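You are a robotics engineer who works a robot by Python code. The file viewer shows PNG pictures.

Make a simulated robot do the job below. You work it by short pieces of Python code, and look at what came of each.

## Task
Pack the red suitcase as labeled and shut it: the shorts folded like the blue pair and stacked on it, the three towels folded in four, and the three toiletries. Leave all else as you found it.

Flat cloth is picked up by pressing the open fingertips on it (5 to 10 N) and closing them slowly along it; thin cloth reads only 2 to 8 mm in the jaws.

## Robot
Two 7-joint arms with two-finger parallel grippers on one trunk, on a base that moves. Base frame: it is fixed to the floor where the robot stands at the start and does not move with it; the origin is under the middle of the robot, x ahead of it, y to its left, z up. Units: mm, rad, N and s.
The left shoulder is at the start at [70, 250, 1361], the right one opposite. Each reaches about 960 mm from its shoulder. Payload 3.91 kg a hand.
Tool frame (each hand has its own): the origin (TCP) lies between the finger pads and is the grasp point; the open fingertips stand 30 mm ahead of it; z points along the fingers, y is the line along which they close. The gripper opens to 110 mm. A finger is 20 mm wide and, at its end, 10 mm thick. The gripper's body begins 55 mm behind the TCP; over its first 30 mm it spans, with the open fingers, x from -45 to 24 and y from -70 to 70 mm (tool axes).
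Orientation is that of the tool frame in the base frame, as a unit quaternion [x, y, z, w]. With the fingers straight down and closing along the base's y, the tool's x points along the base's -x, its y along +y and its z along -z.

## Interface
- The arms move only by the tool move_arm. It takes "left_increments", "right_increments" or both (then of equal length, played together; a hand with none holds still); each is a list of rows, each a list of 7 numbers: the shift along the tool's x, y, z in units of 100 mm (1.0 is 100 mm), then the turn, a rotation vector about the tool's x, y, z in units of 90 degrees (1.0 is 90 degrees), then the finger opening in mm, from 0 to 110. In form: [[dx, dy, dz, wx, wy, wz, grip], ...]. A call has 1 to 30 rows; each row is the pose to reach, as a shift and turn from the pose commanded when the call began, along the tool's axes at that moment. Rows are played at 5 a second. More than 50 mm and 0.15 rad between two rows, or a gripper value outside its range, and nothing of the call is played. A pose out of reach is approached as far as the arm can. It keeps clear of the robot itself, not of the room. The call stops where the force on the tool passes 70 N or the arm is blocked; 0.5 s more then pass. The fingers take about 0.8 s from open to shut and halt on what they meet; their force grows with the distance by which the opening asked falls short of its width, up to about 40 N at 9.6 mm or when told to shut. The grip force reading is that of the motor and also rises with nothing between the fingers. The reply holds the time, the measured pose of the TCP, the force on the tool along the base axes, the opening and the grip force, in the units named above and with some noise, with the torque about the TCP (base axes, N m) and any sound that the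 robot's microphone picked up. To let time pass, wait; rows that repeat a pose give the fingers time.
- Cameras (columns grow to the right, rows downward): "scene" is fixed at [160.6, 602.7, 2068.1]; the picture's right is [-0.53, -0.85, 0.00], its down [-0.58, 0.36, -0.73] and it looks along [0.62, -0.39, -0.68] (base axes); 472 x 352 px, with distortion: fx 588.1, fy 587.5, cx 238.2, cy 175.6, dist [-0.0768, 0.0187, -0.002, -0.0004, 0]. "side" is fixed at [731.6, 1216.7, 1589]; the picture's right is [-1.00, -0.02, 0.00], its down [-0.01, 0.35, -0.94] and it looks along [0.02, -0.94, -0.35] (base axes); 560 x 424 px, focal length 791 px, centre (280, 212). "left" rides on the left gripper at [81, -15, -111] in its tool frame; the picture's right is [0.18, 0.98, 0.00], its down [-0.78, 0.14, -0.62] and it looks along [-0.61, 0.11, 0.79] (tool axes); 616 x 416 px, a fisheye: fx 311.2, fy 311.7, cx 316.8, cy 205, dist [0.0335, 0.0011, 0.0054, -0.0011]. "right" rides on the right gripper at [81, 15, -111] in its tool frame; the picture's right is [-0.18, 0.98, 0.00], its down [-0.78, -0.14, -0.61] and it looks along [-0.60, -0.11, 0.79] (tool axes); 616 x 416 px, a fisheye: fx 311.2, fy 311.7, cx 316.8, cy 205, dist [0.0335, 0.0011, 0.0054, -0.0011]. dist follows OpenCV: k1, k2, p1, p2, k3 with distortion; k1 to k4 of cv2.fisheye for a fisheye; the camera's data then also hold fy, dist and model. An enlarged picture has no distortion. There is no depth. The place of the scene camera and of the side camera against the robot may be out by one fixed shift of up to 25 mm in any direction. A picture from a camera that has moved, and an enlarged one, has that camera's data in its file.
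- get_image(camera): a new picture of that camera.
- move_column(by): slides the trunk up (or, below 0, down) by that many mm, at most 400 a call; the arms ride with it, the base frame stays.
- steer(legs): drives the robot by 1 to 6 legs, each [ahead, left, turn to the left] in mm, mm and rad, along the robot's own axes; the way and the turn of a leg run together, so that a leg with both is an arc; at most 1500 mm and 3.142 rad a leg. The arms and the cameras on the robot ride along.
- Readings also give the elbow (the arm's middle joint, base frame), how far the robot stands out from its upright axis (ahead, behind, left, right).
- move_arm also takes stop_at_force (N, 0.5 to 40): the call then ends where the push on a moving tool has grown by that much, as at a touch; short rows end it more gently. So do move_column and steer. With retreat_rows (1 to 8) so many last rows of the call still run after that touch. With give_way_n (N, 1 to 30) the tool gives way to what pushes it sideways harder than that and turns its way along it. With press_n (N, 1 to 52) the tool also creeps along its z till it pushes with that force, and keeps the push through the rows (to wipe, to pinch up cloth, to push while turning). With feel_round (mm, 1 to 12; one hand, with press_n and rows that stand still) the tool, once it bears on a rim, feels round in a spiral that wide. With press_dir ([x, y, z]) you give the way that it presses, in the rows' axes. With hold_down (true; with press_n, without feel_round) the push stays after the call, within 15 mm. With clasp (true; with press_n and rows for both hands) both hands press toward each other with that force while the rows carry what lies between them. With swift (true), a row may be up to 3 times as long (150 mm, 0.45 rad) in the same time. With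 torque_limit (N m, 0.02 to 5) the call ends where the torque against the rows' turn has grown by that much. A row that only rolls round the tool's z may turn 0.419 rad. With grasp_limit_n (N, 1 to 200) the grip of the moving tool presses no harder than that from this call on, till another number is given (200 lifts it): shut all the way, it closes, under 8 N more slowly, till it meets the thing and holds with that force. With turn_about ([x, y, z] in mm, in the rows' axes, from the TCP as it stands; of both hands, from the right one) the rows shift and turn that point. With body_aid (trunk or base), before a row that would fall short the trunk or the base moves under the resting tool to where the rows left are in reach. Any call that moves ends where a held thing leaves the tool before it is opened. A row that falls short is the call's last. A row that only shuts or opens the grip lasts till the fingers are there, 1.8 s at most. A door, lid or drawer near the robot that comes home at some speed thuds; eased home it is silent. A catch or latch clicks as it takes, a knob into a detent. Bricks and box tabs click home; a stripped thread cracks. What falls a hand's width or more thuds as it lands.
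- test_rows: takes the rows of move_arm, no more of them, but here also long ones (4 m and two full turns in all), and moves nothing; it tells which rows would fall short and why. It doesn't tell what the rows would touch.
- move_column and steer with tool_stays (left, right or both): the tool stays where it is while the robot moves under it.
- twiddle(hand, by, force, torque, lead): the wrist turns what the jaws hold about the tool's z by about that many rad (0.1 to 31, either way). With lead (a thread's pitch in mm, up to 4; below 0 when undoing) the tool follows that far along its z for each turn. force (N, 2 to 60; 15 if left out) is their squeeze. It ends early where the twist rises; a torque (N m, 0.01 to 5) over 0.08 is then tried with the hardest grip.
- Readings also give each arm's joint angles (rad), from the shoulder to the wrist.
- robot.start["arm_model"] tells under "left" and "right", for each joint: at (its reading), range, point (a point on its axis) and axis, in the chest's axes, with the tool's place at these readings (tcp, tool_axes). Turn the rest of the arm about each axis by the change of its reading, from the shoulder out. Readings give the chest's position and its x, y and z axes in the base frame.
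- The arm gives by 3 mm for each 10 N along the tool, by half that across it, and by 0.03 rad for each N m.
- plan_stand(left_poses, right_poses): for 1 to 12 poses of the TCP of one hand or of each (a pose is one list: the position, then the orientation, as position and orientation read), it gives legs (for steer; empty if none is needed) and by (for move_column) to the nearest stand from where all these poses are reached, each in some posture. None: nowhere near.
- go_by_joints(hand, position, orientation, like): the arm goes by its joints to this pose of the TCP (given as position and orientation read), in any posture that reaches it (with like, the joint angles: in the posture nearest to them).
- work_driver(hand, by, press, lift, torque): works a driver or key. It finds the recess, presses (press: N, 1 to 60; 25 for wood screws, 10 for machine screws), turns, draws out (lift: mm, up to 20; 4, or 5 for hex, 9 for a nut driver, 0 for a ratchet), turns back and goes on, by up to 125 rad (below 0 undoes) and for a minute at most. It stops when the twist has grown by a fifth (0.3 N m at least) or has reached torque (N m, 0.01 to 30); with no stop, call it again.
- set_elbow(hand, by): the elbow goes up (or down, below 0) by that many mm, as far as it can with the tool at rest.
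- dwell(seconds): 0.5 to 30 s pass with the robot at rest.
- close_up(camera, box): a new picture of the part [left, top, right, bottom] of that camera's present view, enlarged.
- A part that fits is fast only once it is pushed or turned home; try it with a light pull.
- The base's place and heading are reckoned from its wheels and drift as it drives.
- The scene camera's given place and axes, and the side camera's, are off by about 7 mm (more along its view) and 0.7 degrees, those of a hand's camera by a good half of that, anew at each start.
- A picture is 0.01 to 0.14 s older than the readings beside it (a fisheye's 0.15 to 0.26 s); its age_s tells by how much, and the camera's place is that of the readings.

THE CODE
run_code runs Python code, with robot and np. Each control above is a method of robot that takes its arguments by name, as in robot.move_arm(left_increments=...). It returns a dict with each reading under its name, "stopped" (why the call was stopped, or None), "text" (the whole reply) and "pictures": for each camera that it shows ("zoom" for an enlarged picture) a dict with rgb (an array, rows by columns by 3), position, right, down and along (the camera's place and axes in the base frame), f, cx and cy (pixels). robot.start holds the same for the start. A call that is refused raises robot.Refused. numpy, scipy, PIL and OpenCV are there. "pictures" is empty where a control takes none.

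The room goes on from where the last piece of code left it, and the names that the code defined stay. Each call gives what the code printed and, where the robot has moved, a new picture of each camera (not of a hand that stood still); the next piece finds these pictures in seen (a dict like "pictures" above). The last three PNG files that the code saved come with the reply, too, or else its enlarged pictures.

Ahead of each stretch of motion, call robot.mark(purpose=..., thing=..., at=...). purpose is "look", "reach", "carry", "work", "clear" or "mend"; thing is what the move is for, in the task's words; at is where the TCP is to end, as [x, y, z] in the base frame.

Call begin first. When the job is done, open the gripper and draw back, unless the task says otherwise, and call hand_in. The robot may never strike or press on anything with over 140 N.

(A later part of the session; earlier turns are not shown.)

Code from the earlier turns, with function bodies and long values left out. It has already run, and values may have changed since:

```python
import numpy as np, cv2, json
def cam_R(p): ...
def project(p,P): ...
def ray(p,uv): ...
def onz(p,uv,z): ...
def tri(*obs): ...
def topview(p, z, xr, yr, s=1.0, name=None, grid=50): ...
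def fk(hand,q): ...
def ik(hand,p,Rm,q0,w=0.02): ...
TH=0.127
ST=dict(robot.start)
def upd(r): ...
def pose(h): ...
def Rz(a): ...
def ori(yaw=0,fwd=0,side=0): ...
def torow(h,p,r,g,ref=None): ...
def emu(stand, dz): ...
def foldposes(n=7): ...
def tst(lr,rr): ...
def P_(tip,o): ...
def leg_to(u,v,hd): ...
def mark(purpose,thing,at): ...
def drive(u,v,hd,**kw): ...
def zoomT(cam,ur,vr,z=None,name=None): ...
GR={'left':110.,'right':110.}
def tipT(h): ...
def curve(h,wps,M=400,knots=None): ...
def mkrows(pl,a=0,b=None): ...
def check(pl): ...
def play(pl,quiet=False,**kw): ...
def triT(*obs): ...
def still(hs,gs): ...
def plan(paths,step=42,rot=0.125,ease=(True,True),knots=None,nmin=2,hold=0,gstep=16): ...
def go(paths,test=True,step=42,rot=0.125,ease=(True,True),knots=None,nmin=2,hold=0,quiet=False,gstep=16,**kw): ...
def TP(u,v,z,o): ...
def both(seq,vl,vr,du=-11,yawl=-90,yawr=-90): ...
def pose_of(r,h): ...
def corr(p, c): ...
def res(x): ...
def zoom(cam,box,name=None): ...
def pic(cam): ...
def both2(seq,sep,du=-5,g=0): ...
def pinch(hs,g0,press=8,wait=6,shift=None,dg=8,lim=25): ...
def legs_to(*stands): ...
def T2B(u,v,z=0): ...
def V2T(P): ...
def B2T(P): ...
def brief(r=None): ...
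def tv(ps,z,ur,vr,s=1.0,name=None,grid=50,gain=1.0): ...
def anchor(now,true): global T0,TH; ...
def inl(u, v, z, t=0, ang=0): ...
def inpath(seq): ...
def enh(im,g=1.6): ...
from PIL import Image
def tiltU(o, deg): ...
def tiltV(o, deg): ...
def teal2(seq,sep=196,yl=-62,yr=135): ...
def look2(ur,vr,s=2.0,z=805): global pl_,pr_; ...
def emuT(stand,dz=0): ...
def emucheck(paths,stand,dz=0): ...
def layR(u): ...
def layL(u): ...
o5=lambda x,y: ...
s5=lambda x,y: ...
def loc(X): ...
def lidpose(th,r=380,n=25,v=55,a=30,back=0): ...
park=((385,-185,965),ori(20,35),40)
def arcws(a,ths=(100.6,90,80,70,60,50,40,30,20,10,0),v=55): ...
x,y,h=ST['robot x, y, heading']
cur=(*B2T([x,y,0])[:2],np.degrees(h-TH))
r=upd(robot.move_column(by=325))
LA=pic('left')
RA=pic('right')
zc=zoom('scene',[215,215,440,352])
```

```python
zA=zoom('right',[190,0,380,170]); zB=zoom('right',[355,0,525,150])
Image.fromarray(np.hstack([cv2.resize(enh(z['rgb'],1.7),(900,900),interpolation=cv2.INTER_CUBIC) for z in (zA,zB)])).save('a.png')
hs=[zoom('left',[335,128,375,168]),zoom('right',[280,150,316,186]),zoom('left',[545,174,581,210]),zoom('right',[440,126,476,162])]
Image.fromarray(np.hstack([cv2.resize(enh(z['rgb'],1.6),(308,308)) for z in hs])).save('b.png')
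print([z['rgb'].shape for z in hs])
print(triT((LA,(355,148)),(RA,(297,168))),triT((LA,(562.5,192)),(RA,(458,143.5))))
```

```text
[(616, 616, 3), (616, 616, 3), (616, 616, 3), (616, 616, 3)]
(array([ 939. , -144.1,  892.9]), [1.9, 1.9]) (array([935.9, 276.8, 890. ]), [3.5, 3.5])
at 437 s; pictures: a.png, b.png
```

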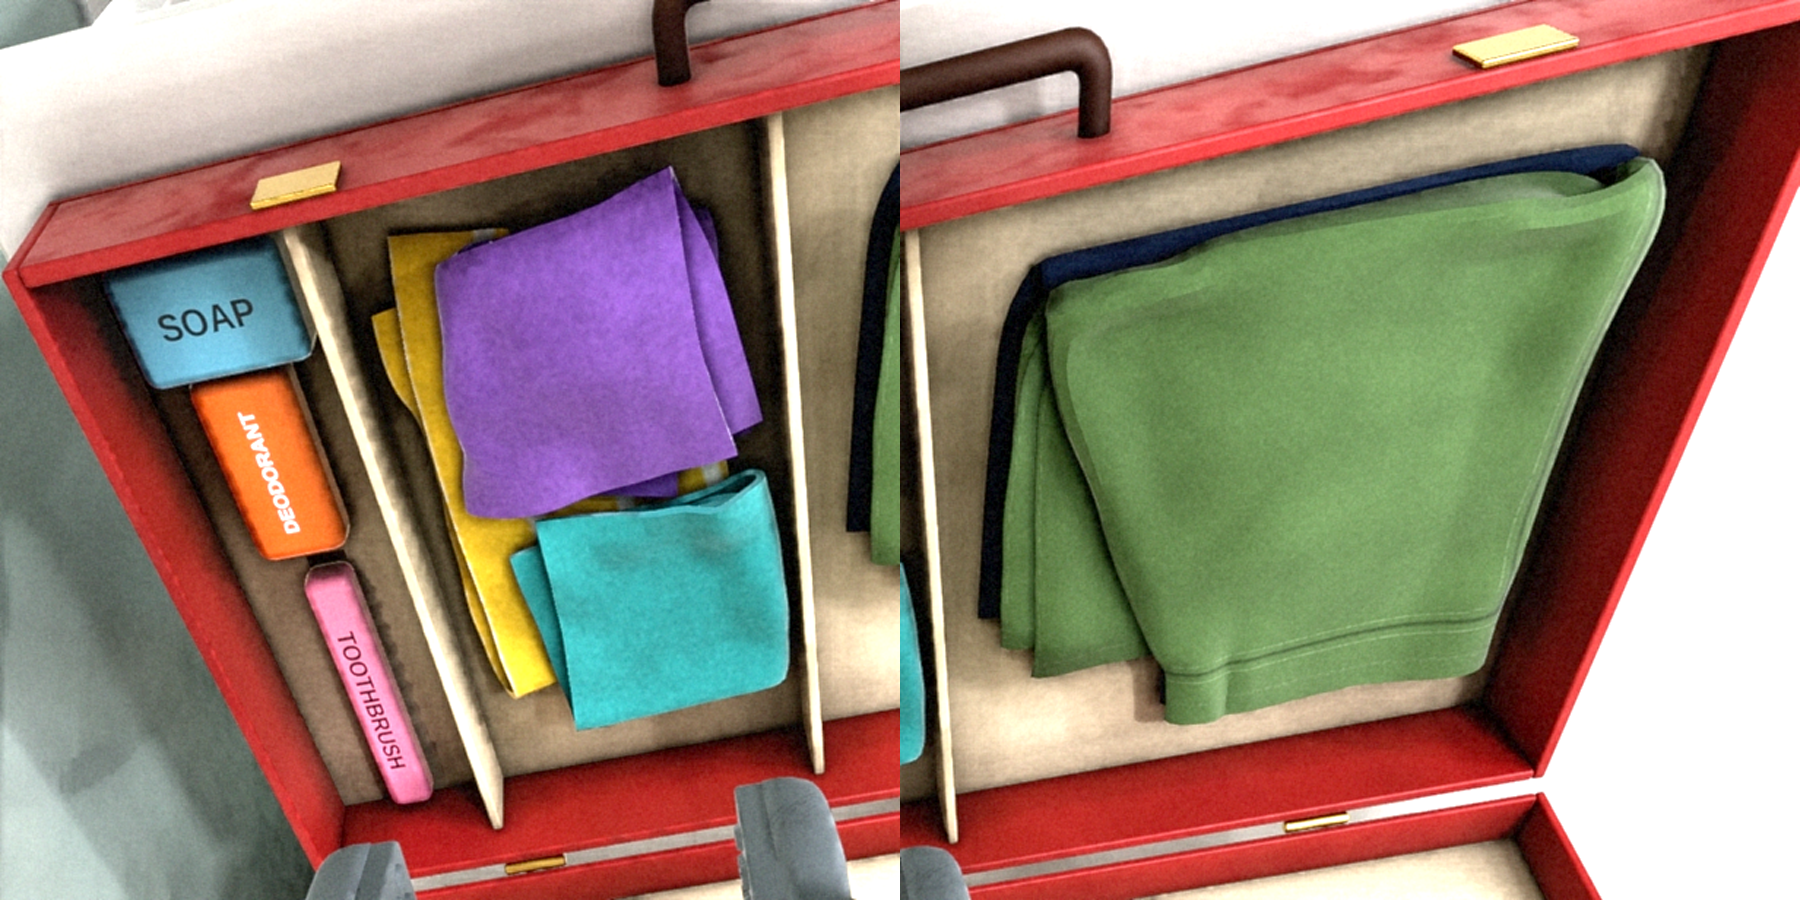

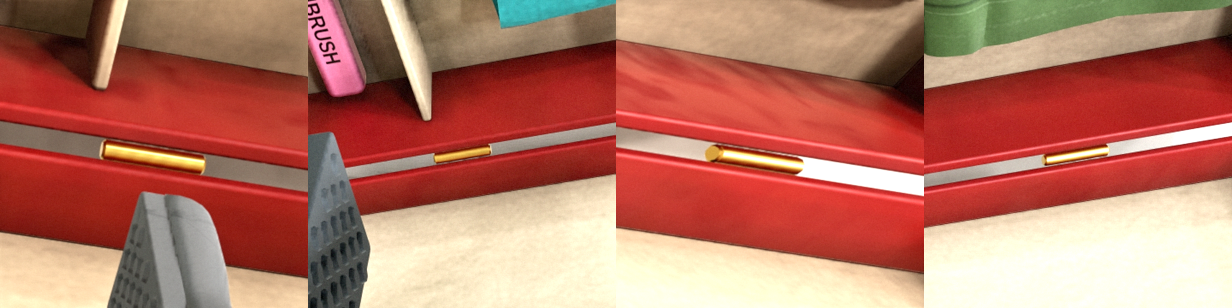

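```python
HU,HZ=937.5,891.5
pg=lidpose(100.6,r=380,v=66,a=30,back=55)
mark('reach','suitcase lid',T2B(1036,80,1288))
P={'left':[((850,-90,1270),ori(-35,8),37),((940,60,1340),tiltU(ori(-75,24),-7),37),(*pg,37)],
   'right':[((470,-90,1320),ori(7,18),40),((425,-140,1275),ori(14,24),40),((390,-185,1230),ori(20,30),40)]}
r=go(P,step=42)
pl_=pic('left'); zl=zoom('left',[245,70,385,210]); zs=zoom('side',[40,70,160,200])
Image.fromarray(enh(zl['rgb'],1.3)).save('a.png'); Image.fromarray(zs['rgb']).save('b.png')
```

```text
t 441.6 base(T) [228. 270.] -40.5 chest z 1485.8
  left tip [1040.9   93.2 1308.6] z [-0.16 -0.5  -0.85] yaw -90 grip 37.1 0.0 F [ 0.1 -0.5  0.1] elbow [ 834.  485. 1444.]
  right tip [ 391.4 -183.6 1231.6] z [ 0.47  0.17 -0.87] yaw 20 grip 40.6 0.2 F [-0.5  0.3  0.1] elbow [ -71. -319. 1456.]
  >> ["left joints allow a turn about the tool's z of: [2.269, -3.665]", "right joints allow a turn about the tool's z of: [2.967, -2.967]"]
at 442 s; pictures: scene, right, left, side, a.png, b.png
```

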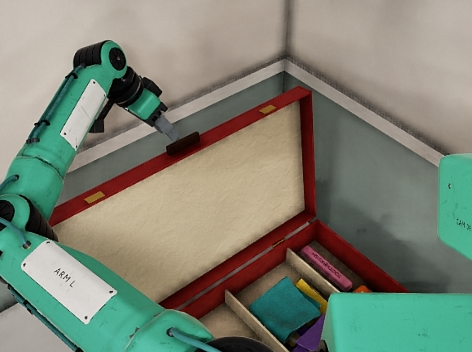

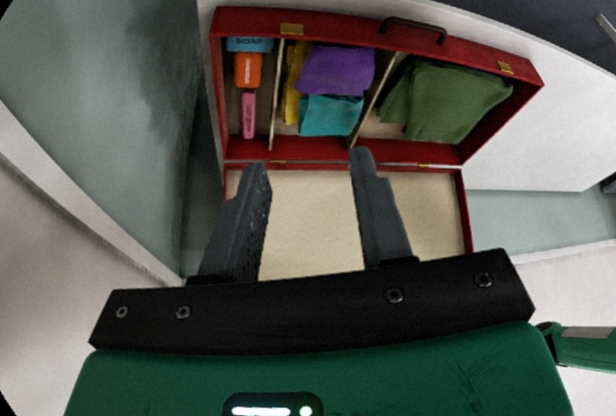

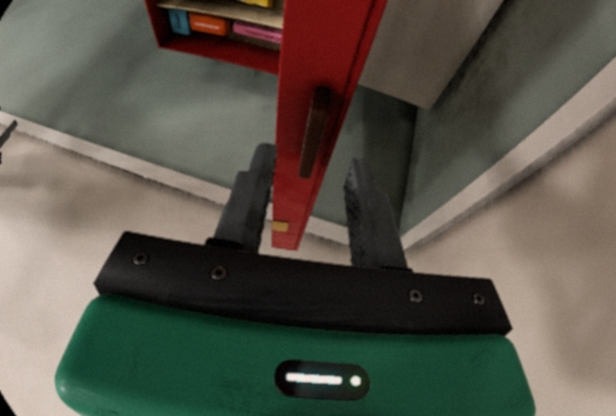

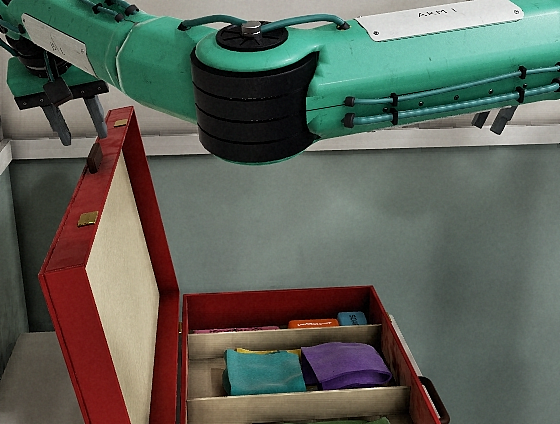

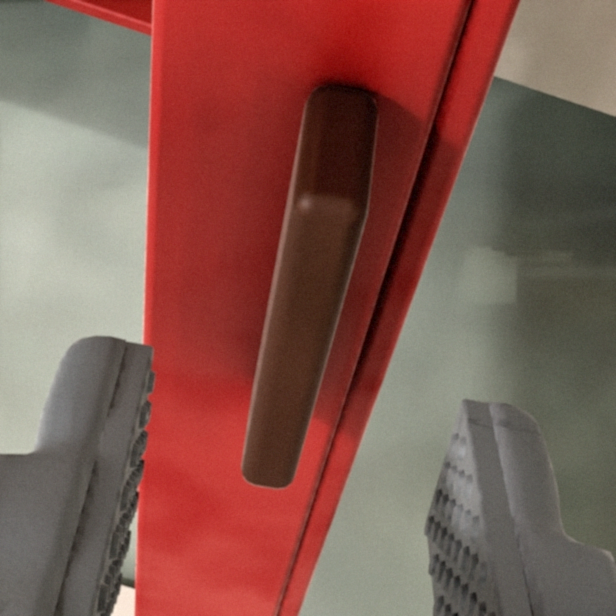

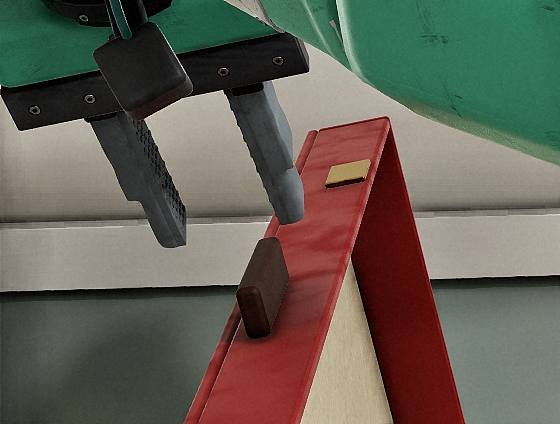

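```python
t=np.radians(100.6); rr_=np.array([-np.cos(t),0,np.sin(t)]); nn_=np.array([np.sin(t),0,np.cos(t)]); H0=np.array([HU,0,HZ])
def onr(p,uv,r):
    o=B2T(np.array(p['position'],float)); d=V2T(ray(p,uv)); s=(r-(o-H0)@rr_)/(d@rr_); X=o+s*d
    return np.array([X[1],(X-H0)@nn_]).round(1)
for r0 in (368,372,376,380):
    print(r0,'tab base L/R',onr(zl,(310,93),r0),onr(zl,(377,97),r0),'rim',onr(zl,(152,100),r0),'outer',onr(zl,(487,100),r0),'| top near',onr(zl,(328,207),r0+24),'top far',onr(zl,(268,484),r0+24),'lid far corners',onr(pl_,(272.5,247),r0),onr(pl_,(296,250),r0), 'clasp',onr(pl_,(280,226.5),r0))
print('cam',(B2T(np.array(zl['position']))-H0)@rr_,(B2T(np.array(zl['position']))-H0)@nn_)
```

```text
368 tab base L/R [87.7 22.7] [89.4 32.5] rim [80.5 -0.5] outer [92.7 48.3] | top near [92.5 26.6] top far [ 7.7 28.7] lid far corners [-333.3    6.6] [-332.7   50.8] clasp [-203.4   14.9]
372 tab base L/R [91.9 22.4] [93.5 31.9] rim [84.8 -0.1] outer [96.7 47.3] | top near [97.3 26.1] top far [15.4 28.1] lid far corners [-317.2    6.8] [-316.6   49.7] clasp [-191.    14.8]
376 tab base L/R [96.  22.1] [97.6 31.4] rim [89.2  0.3] outer [100.8  46.3] | top near [102.2  25.6] top far [23.2 27.6] lid far corners [-301.    7.] [-300.5   48.6] clasp [-178.5   14.8]
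380 tab base L/R [100.2  21.8] [101.7  30.8] rim [93.5  0.6] outer [104.8  45.3] | top near [107.   25.2] top far [31. 27.] lid far corners [-284.9    7.1] [-284.3   47.6] clasp [-166.1   14.7]
cam 508.26816570410256 12.700068955862566
at 442 s; pictures: none, as the robot has not moved
```

```python
LP=lambda th,r=386,back=0,n=26:lidpose(th,r=r,n=n,v=63,a=30,back=back)
ws=[(*LP(th),0) for th in (100.6,90,80,70,60,50,40,30,20,10,0)]+[(*LP(0,back=50),25)]
print(tst([torow('left',T2B(*t)-o.apply([0,0,30]),o,g) for t,o,g in ws],None))
r=go({'left':[(*LP(100.6,back=18),30),(*LP(100.6),26)]},step=16)
r=upd(robot.move_arm(**still(['left'],[16,0,0]),grasp_limit_n=15)); GR['left']=0.; brief(r)
zs=zoom('side',[40,90,160,200]); Image.fromarray(zs['rgb']).save('b.png')
```

```text
every row is in reach
t 443.0 base(T) [228. 270.] -40.5 chest z 1485.8
  left tip [1033.6   62.6 1266.8] z [-0.16 -0.5  -0.85] yaw -90 grip 27.2 0.4 F [0.8 0.2 1.2] elbow [ 834.  464. 1425.]
  right tip [ 391.4 -183.5 1231.7] z [ 0.47  0.17 -0.87] yaw 20 grip 40.6 0.0 F [-0.4  0.4  0.2] elbow [ -71. -319. 1456.]
  >> ["left joints allow a turn about the tool's z of: [2.269, -3.665]"]
t 445.1 base(T) [228. 270.] -40.5 chest z 1485.8
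  left tip [1034.    62.8 1266.8] z [-0.15 -0.5  -0.85] yaw -90 grip 9.9 20.5 F [ 0.8 -1.4  0.8] elbow [ 834.  467. 1425.]
  right tip [ 391.3 -183.9 1231.6] z [ 0.47  0.17 -0.87] yaw 20 grip 40.6 0.0 F [-0.4  0.5  0. ] elbow [ -71. -319. 1456.]
at 445 s; pictures: scene, left, side, b.png
```

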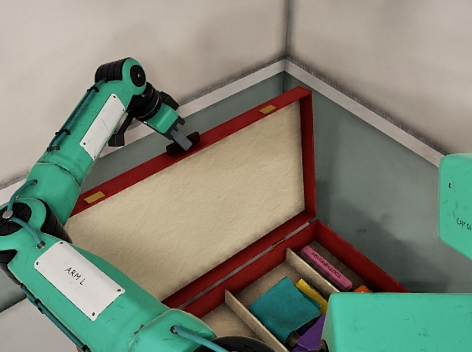

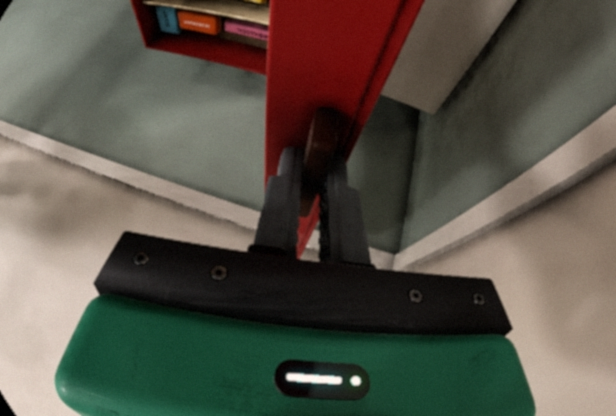

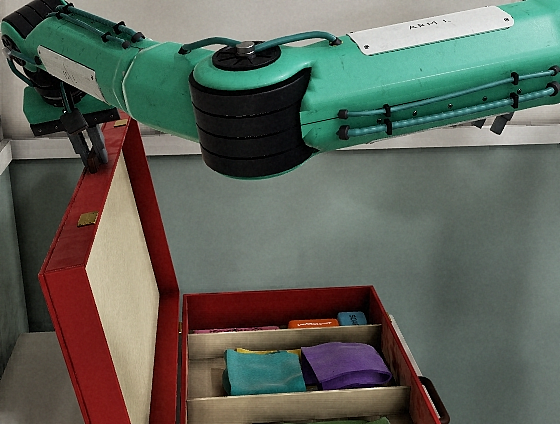

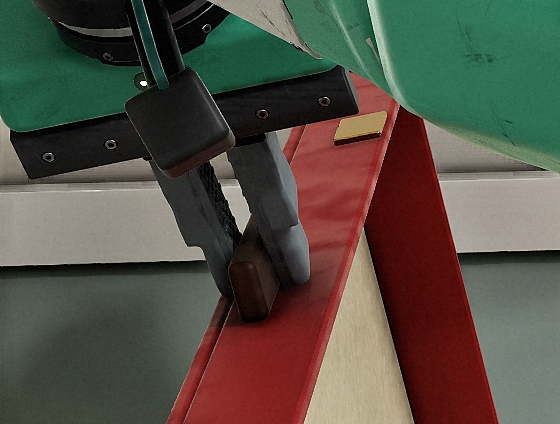

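```python
def arc(t0,t1,dth=4.0,r0=386,r1=386,ease=(True,True),**kw):
    n=int(np.ceil(abs(t1-t0)/dth))+1; w=np.ones(n)
    if ease[0]: w[0]=0.45
    if ease[1]: w[-1]=0.35; w[-2]=0.7
    s=np.cumsum(w)/w.sum(); pl={'left':[]}
    for x in s:
        t,o=LP(t0+(t1-t0)*x,r=r0+(r1-r0)*x); pl['left'].append((T2B(*t)-o.apply([0,0,30]),o,0.))
    c=check(pl)
    if 'every row' not in c: print(c); raise RuntimeError
    r=play(pl,**kw)
    F=V2T(ST['left_wrist_force']); p=tipT('left')-H0; th=np.arctan2(p[2],-p[0])-np.arctan2(26,386)
    print('theta',np.degrees(th).round(1),'r',np.sqrt(p[0]**2+p[2]**2-26**2).round(1),'Fr',(F@[-np.cos(th),0,np.sin(th)]).round(1),'Fn',(F@[np.sin(th),0,np.cos(th)]).round(1),'Fv',F[1].round(1),'T',V2T(ST['left_ft_torque']).round(2))
    return r
mark('work','suitcase lid',T2B(535,78,917))
r=arc(100.6,62,3.6)
```

```text
t 447.9 base(T) [228. 270.] -40.5 chest z 1486.2
  left tip [ 780.6   59.5 1244.2] z [ 0.41 -0.51 -0.76] yaw -89 grip 9.9 20.3 F [  4.2 -16.8  -7.6] elbow [ 818.  525. 1409.]
  right tip [ 391.3 -186.1 1230.3] z [ 0.47  0.17 -0.87] yaw 20 grip 40.6 0.0 F [-0.2  0.4  0.3] elbow [ -71. -318. 1457.]
  >> ["left joints allow a turn about the tool's z of: [4.014, -4.014]"]
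theta 62.2 r 385.1 Fr -8.7 Fn 0.2 Fv -16.8 T [-0.27 -0.35  0.34]
at 448 s; pictures: scene, left, side
```

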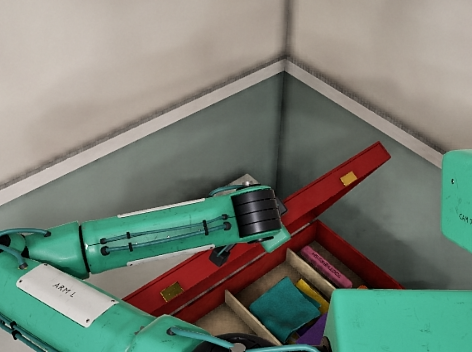

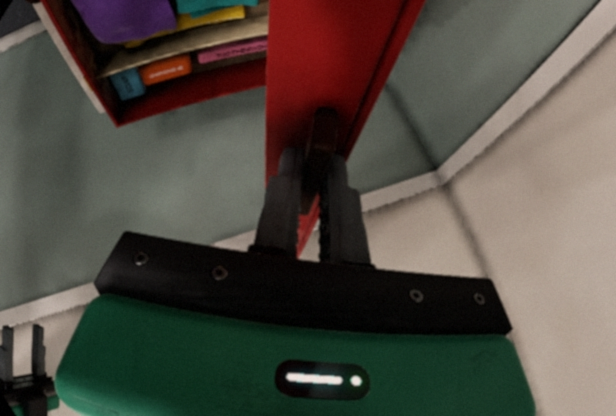

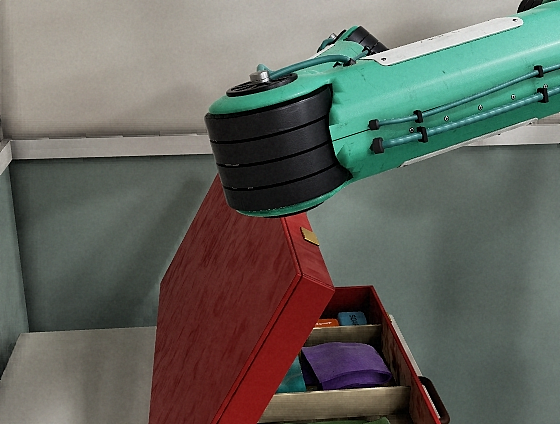

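```python
def LPB(th,r=386,v=63,back=0):
    t,o=lidpose(th,r=r,n=26,v=v,a=30,back=back); return T2B(*t)-o.apply([0,0,30]),o
def arc2(t0,t1,r0,r1,v0,v1,g,dth=3.6,ease=(True,True),**kw):
    n=int(np.ceil(abs(t1-t0)/dth))+1; w=np.ones(n)
    if ease[0]: w[0]=0.4
    if ease[1]: w[-1]=0.35; w[-2]=0.7
    s=np.cumsum(w)/w.sum(); ref=LPB(t0,r0,v0)
    rows=[torow('left',*LPB(t0+(t1-t0)*x,r0+(r1-r0)*x,v0+(v1-v0)*x),g,ref=ref) for x in s]
    c=tst(rows,None)
    if 'every row' not in c: print(c); raise RuntimeError
    r=upd(robot.move_arm(left_increments=rows,**kw)); GR['left']=g; brief(r)
    print([l for l in r['text'].split('\n') if not any(l.startswith(x) for x in ('time','left_','right_','trunk','robot x','stands','chest'))])
    F=V2T(ST['left_wrist_force']); p=tipT('left')-H0; th=np.arctan2(p[2],-p[0])-np.arctan2(26,386)
    print('theta',np.degrees(th).round(1),'r',np.sqrt(p[0]**2+p[2]**2-26**2).round(1),'Fr',(F@[-np.cos(th),0,np.sin(th)]).round(1),'Fn',(F@[np.sin(th),0,np.cos(th)]).round(1),'Fv',F[1].round(1),'T',V2T(ST['left_ft_torque']).round(2))
    return r
r=arc2(62,28,386,385,63,59,13.5,grasp_limit_n=200)
zl=zoom('left',[245,70,385,210]); Image.fromarray(enh(zl['rgb'],1.5)).save('a.png')
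```

```text
t 450.5 base(T) [228. 270.] -40.5 chest z 1486.2
  left tip [ 606.1   62.5 1097.9] z [ 0.76 -0.51 -0.41] yaw -90 grip 14.1 0.5 F [-0.2  0.1 -1.2] elbow [ 748.  376. 1232.]
  right tip [ 390.6 -184.2 1230.7] z [ 0.47  0.17 -0.87] yaw 20 grip 40.6 0.0 F [-0.2  0.3  0.3] elbow [ -70. -319. 1456.]
["left joints allow a turn about the tool's z of: [3.665, -3.491]"]
theta 28.1 r 389.6 Fr -0.4 Fn -1.2 Fv 0.1 T [0.06 0.06 0.02]
at 451 s; pictures: scene, left, side, a.png
```

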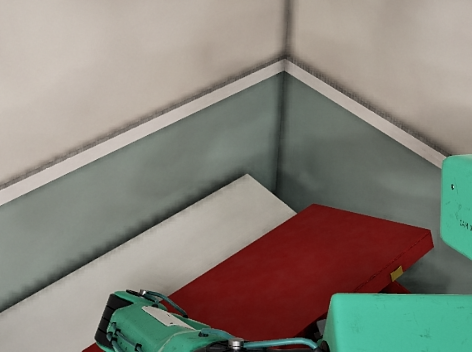

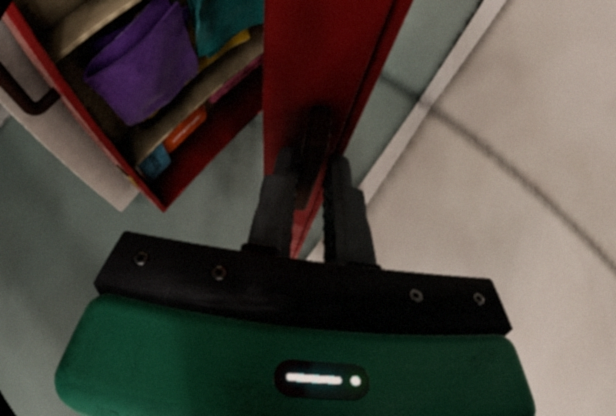

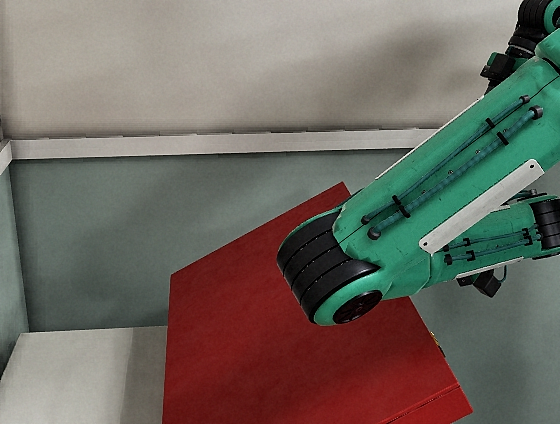

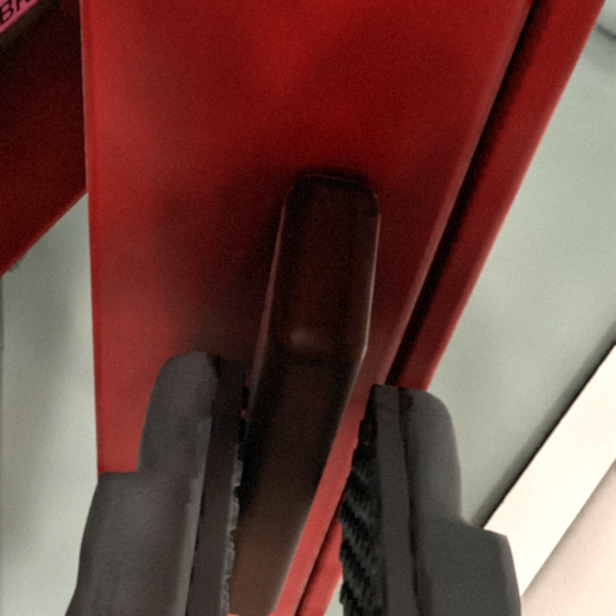

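```python
zr=zoom('right',[365,0,475,70]); zl=zoom('left',[0,50,90,140]); pr_=pic('right')
Image.fromarray(np.hstack([enh(zr['rgb'],1.6),enh(zl['rgb'],1.6)])).save('a.png')
Image.fromarray(np.hstack([tv([zr],z,(470,600),(-30,170),3,grid=10,gain=1.6) for z in (840,855)])).save('b.png')
Image.fromarray(np.hstack([tv([zl],z,(470,600),(-30,170),3,grid=10,gain=1.6) for z in (840,855)])).save('c.png')
```

```text
at 451 s; pictures: a.png, b.png, c.png
```

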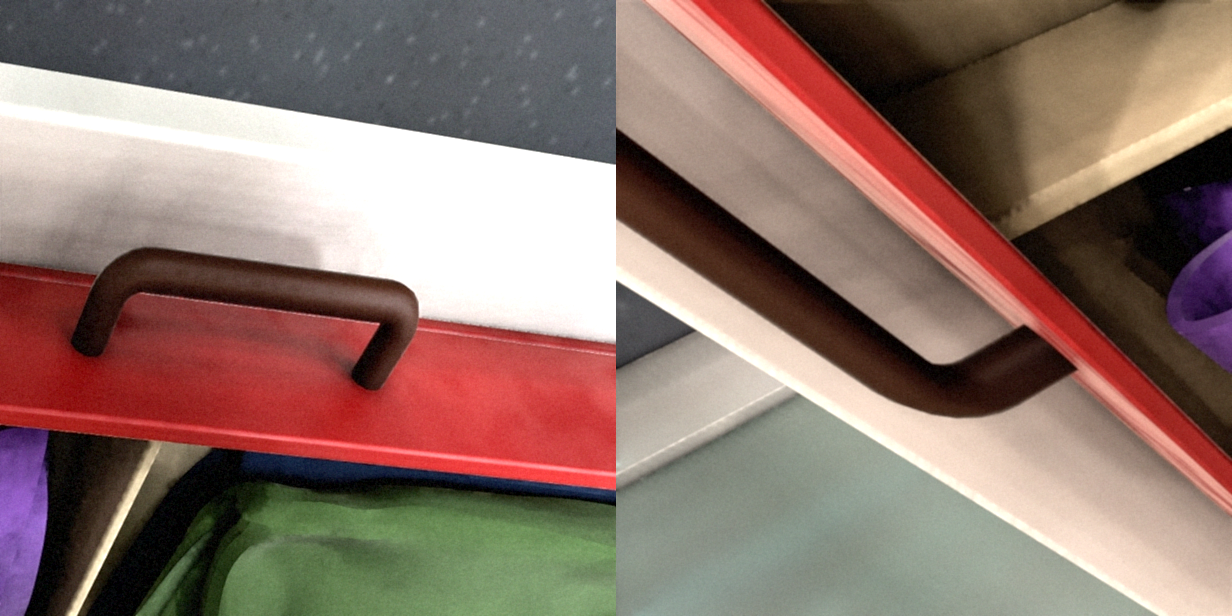

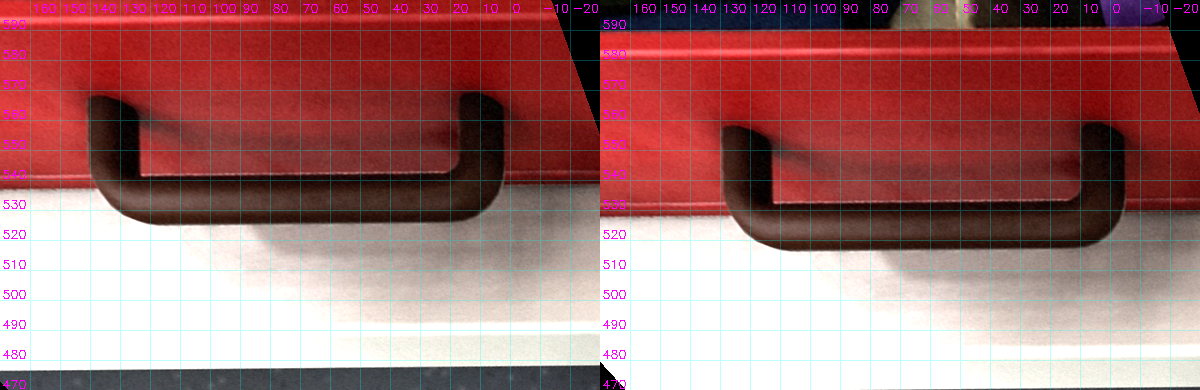

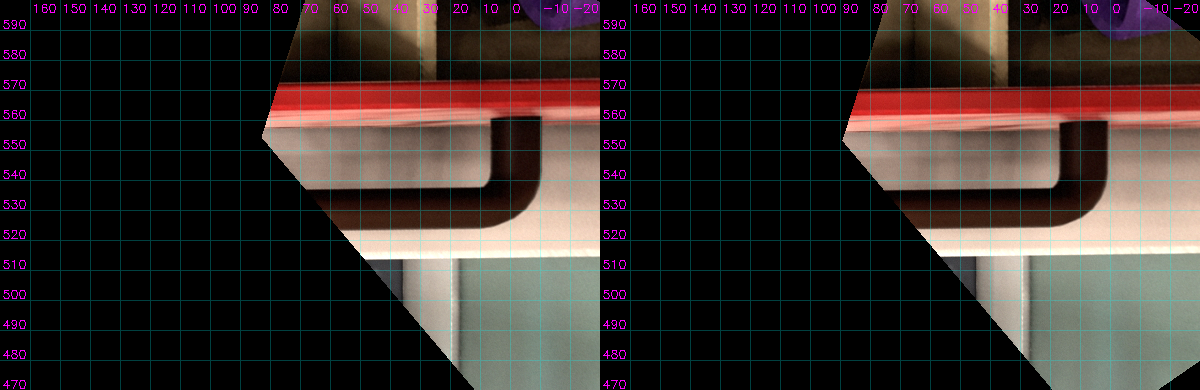

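```python
r=arc2(28.1,4,389.6,387.5,62.5,61.5,13.5,dth=3.0)
r=arc2(4,-2.2,387.5,387.5,61.5,61.5,13.5,dth=0.6,stop_at_force=8)
zl=zoom('left',[200,40,400,240]); zr=zoom('right',[200,0,560,130])
Image.fromarray(enh(zl['rgb'],1.5)).save('a.png'); Image.fromarray(enh(zr['rgb'],1.5)).save('b.png')
```

```text
t 453.0 base(T) [228. 270.] -40.5 chest z 1486.2
  left tip [552.4  62.1 945.1] z [ 0.86 -0.51 -0.07] yaw -89 grip 14.4 0.9 F [-0.7  0.8 -2.3] elbow [ 585.  430. 1113.]
  right tip [ 390.9 -184.4 1230.7] z [ 0.47  0.17 -0.87] yaw 20 grip 40.6 0.1 F [-0.2  0.2  0.3] elbow [ -69. -319. 1456.]
["left joints allow a turn about the tool's z of: [3.491, -2.618]"]
theta 4.1 r 387.9 Fr 0.5 Fn -2.3 Fv 0.8 T [ 0.09  0.08 -0.15]
STOPPED: stopped in row 12 (left hand): the force on the tool changed by as much as was asked; the commanded pose now lies on the row's line, as far along as the tool got
t 455.8 base(T) [228. 270.] -40.5 chest z 1486.2
  left tip [550.3  62.1 909.6] z [ 0.86 -0.51  0.02] yaw 83 grip 14.1 0.2 F [1.2 0.8 2.8] elbow [ 562.  415. 1105.]
  right tip [ 390.7 -184.4 1230.6] z [ 0.47  0.17 -0.87] yaw 20 grip 40.6 0.0 F [-0.3  0.5  0.3] elbow [ -69. -319. 1456.]
["left joints allow a turn about the tool's z of: [3.665, -2.443]", 'heard: click', "stopped in row 12 (left hand): the force on the tool changed by as much as was asked; the commanded pose now lies on the row's line, as far along as the tool got"]
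theta -1.2 r 386.8 Fr -1.3 Fn 2.8 Fv 0.8 T [ 0.07  0.05 -0.1 ]
at 456 s; pictures: scene, left, side, a.png, b.png
```

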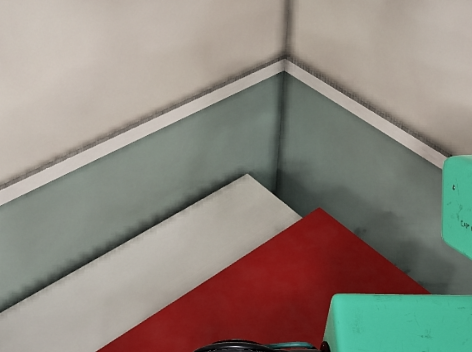

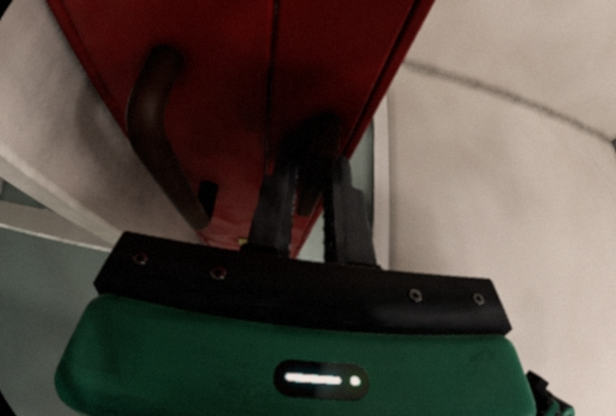

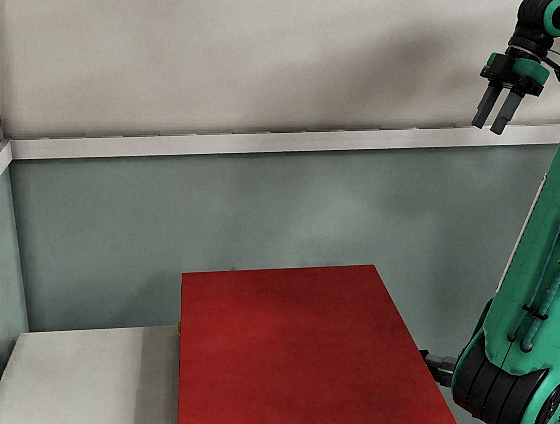

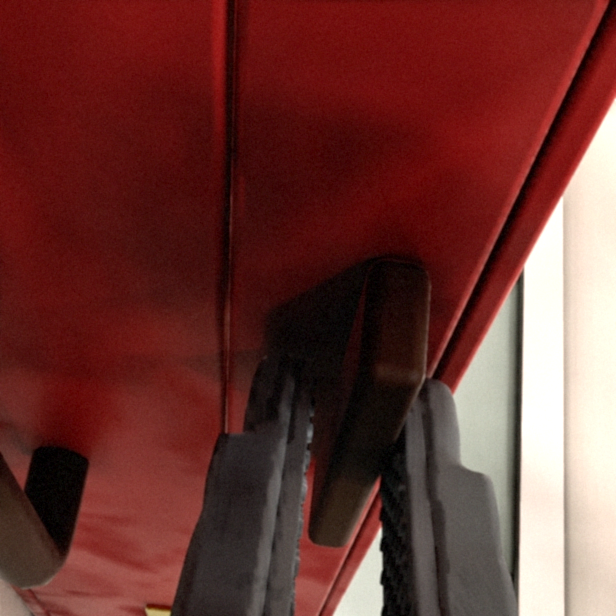

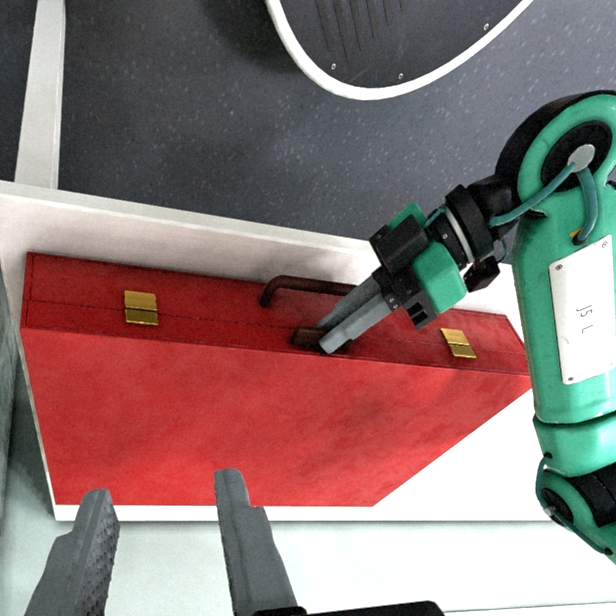

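```python
p0=tipT('left'); o0=pose('left')[1]; zd=V2T(o0.apply([0,0,1]))
P={'left':[(tuple(p0+[0,0,2]-2*zd),None,26),(tuple(p0+[0,0,3]-40*zd),None,30),(tuple(p0+[0,15,45]-85*zd),tiltU(ori(-90,30),72),60)]}
print(check(plan(P,step=24,knots=[0,0.2,0.55,1])))
mark('clear','suitcase lid',T2B(*(p0+[0,15,52]-115*zd)))
r=go(P,step=24,knots=[0,0.2,0.55,1])
zr=zoom('right',[200,0,560,130]); z1=zoom('right',[265,5,320,55]); z2=zoom('right',[480,45,535,95])
Image.fromarray(enh(zr['rgb'],1.4)).save('a.png'); Image.fromarray(np.hstack([enh(z['rgb'],1.4) for z in (z1,z2)])).save('b.png')
```

```text
7 rows: every row is in reach
t 458.2 base(T) [228. 270.] -40.5 chest z 1485.8
  left tip [476.8 120.2 952.1] z [ 0.82 -0.5  -0.26] yaw -90 grip 60.2 0.0 F [0.  0.8 0.5] elbow [ 543.  491. 1106.]
  right tip [ 390.5 -184.2 1230.8] z [ 0.47  0.17 -0.87] yaw 20 grip 40.6 0.1 F [-0.3  0.1  0.2] elbow [ -69. -319. 1455.]
  >> ["left joints allow a turn about the tool's z of: [3.491, -2.618]"]
at 458 s; pictures: scene, left, side, a.png, b.png
```

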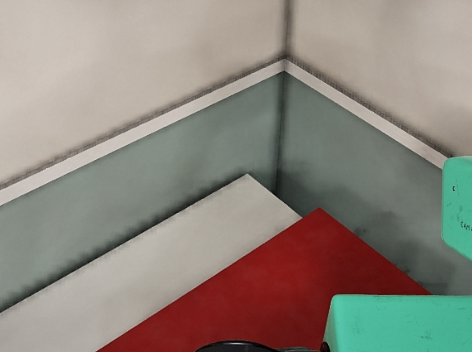

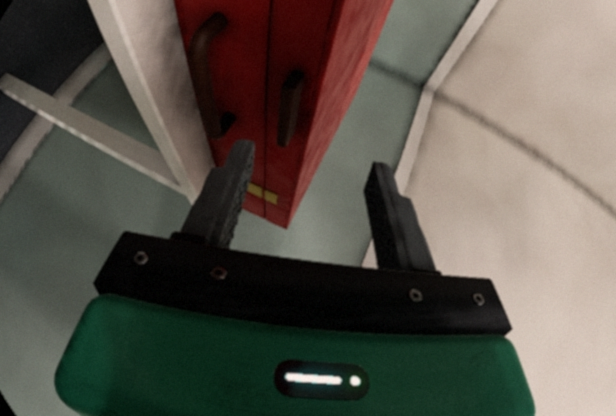

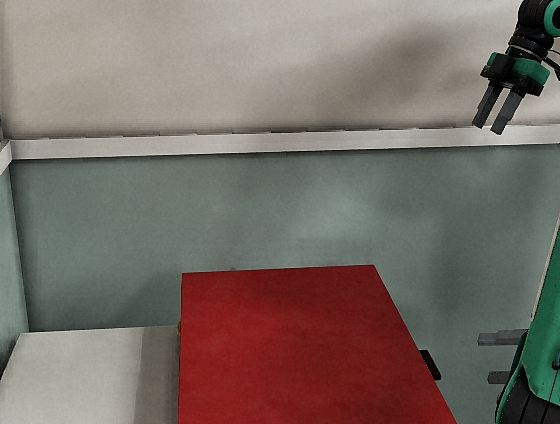

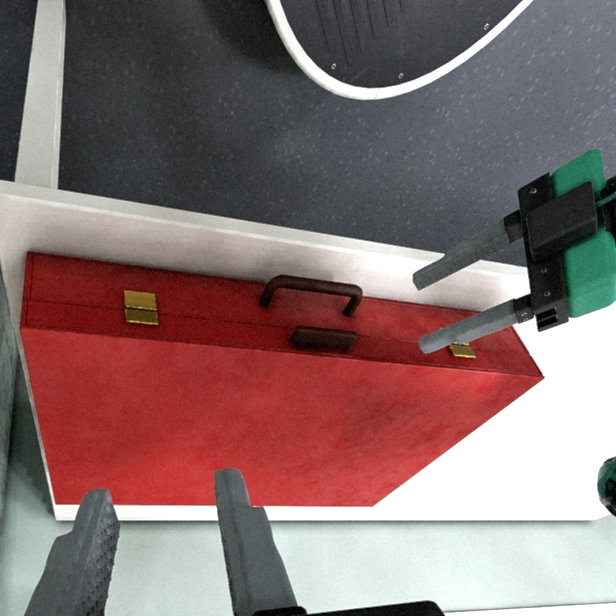

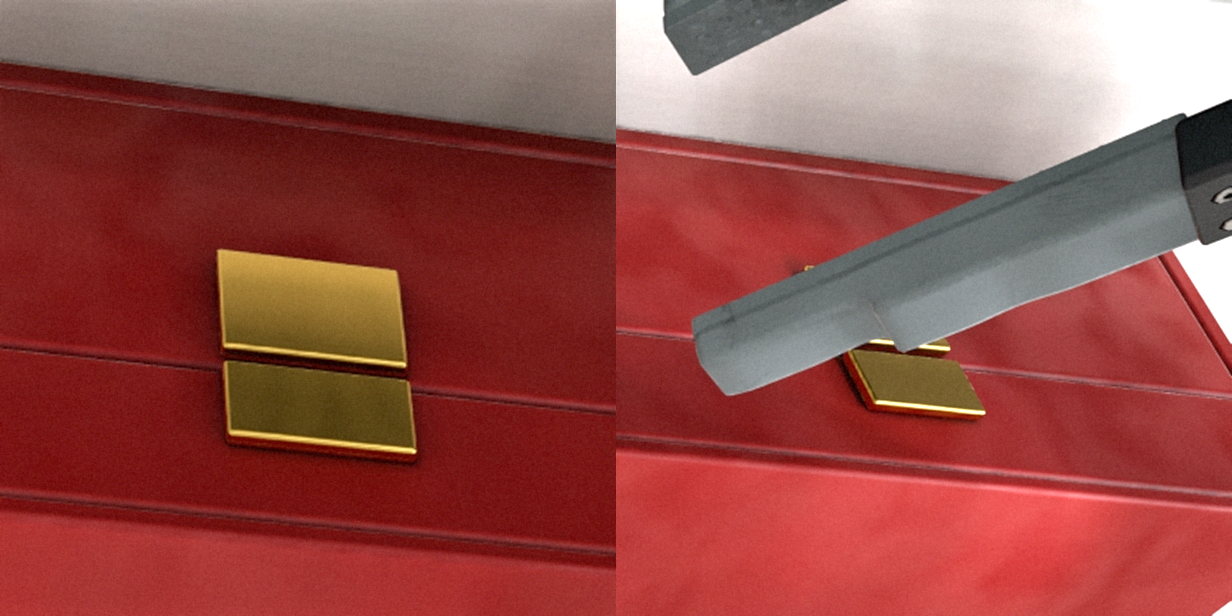

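Request:
hand_in()

```text
Handed in.
```

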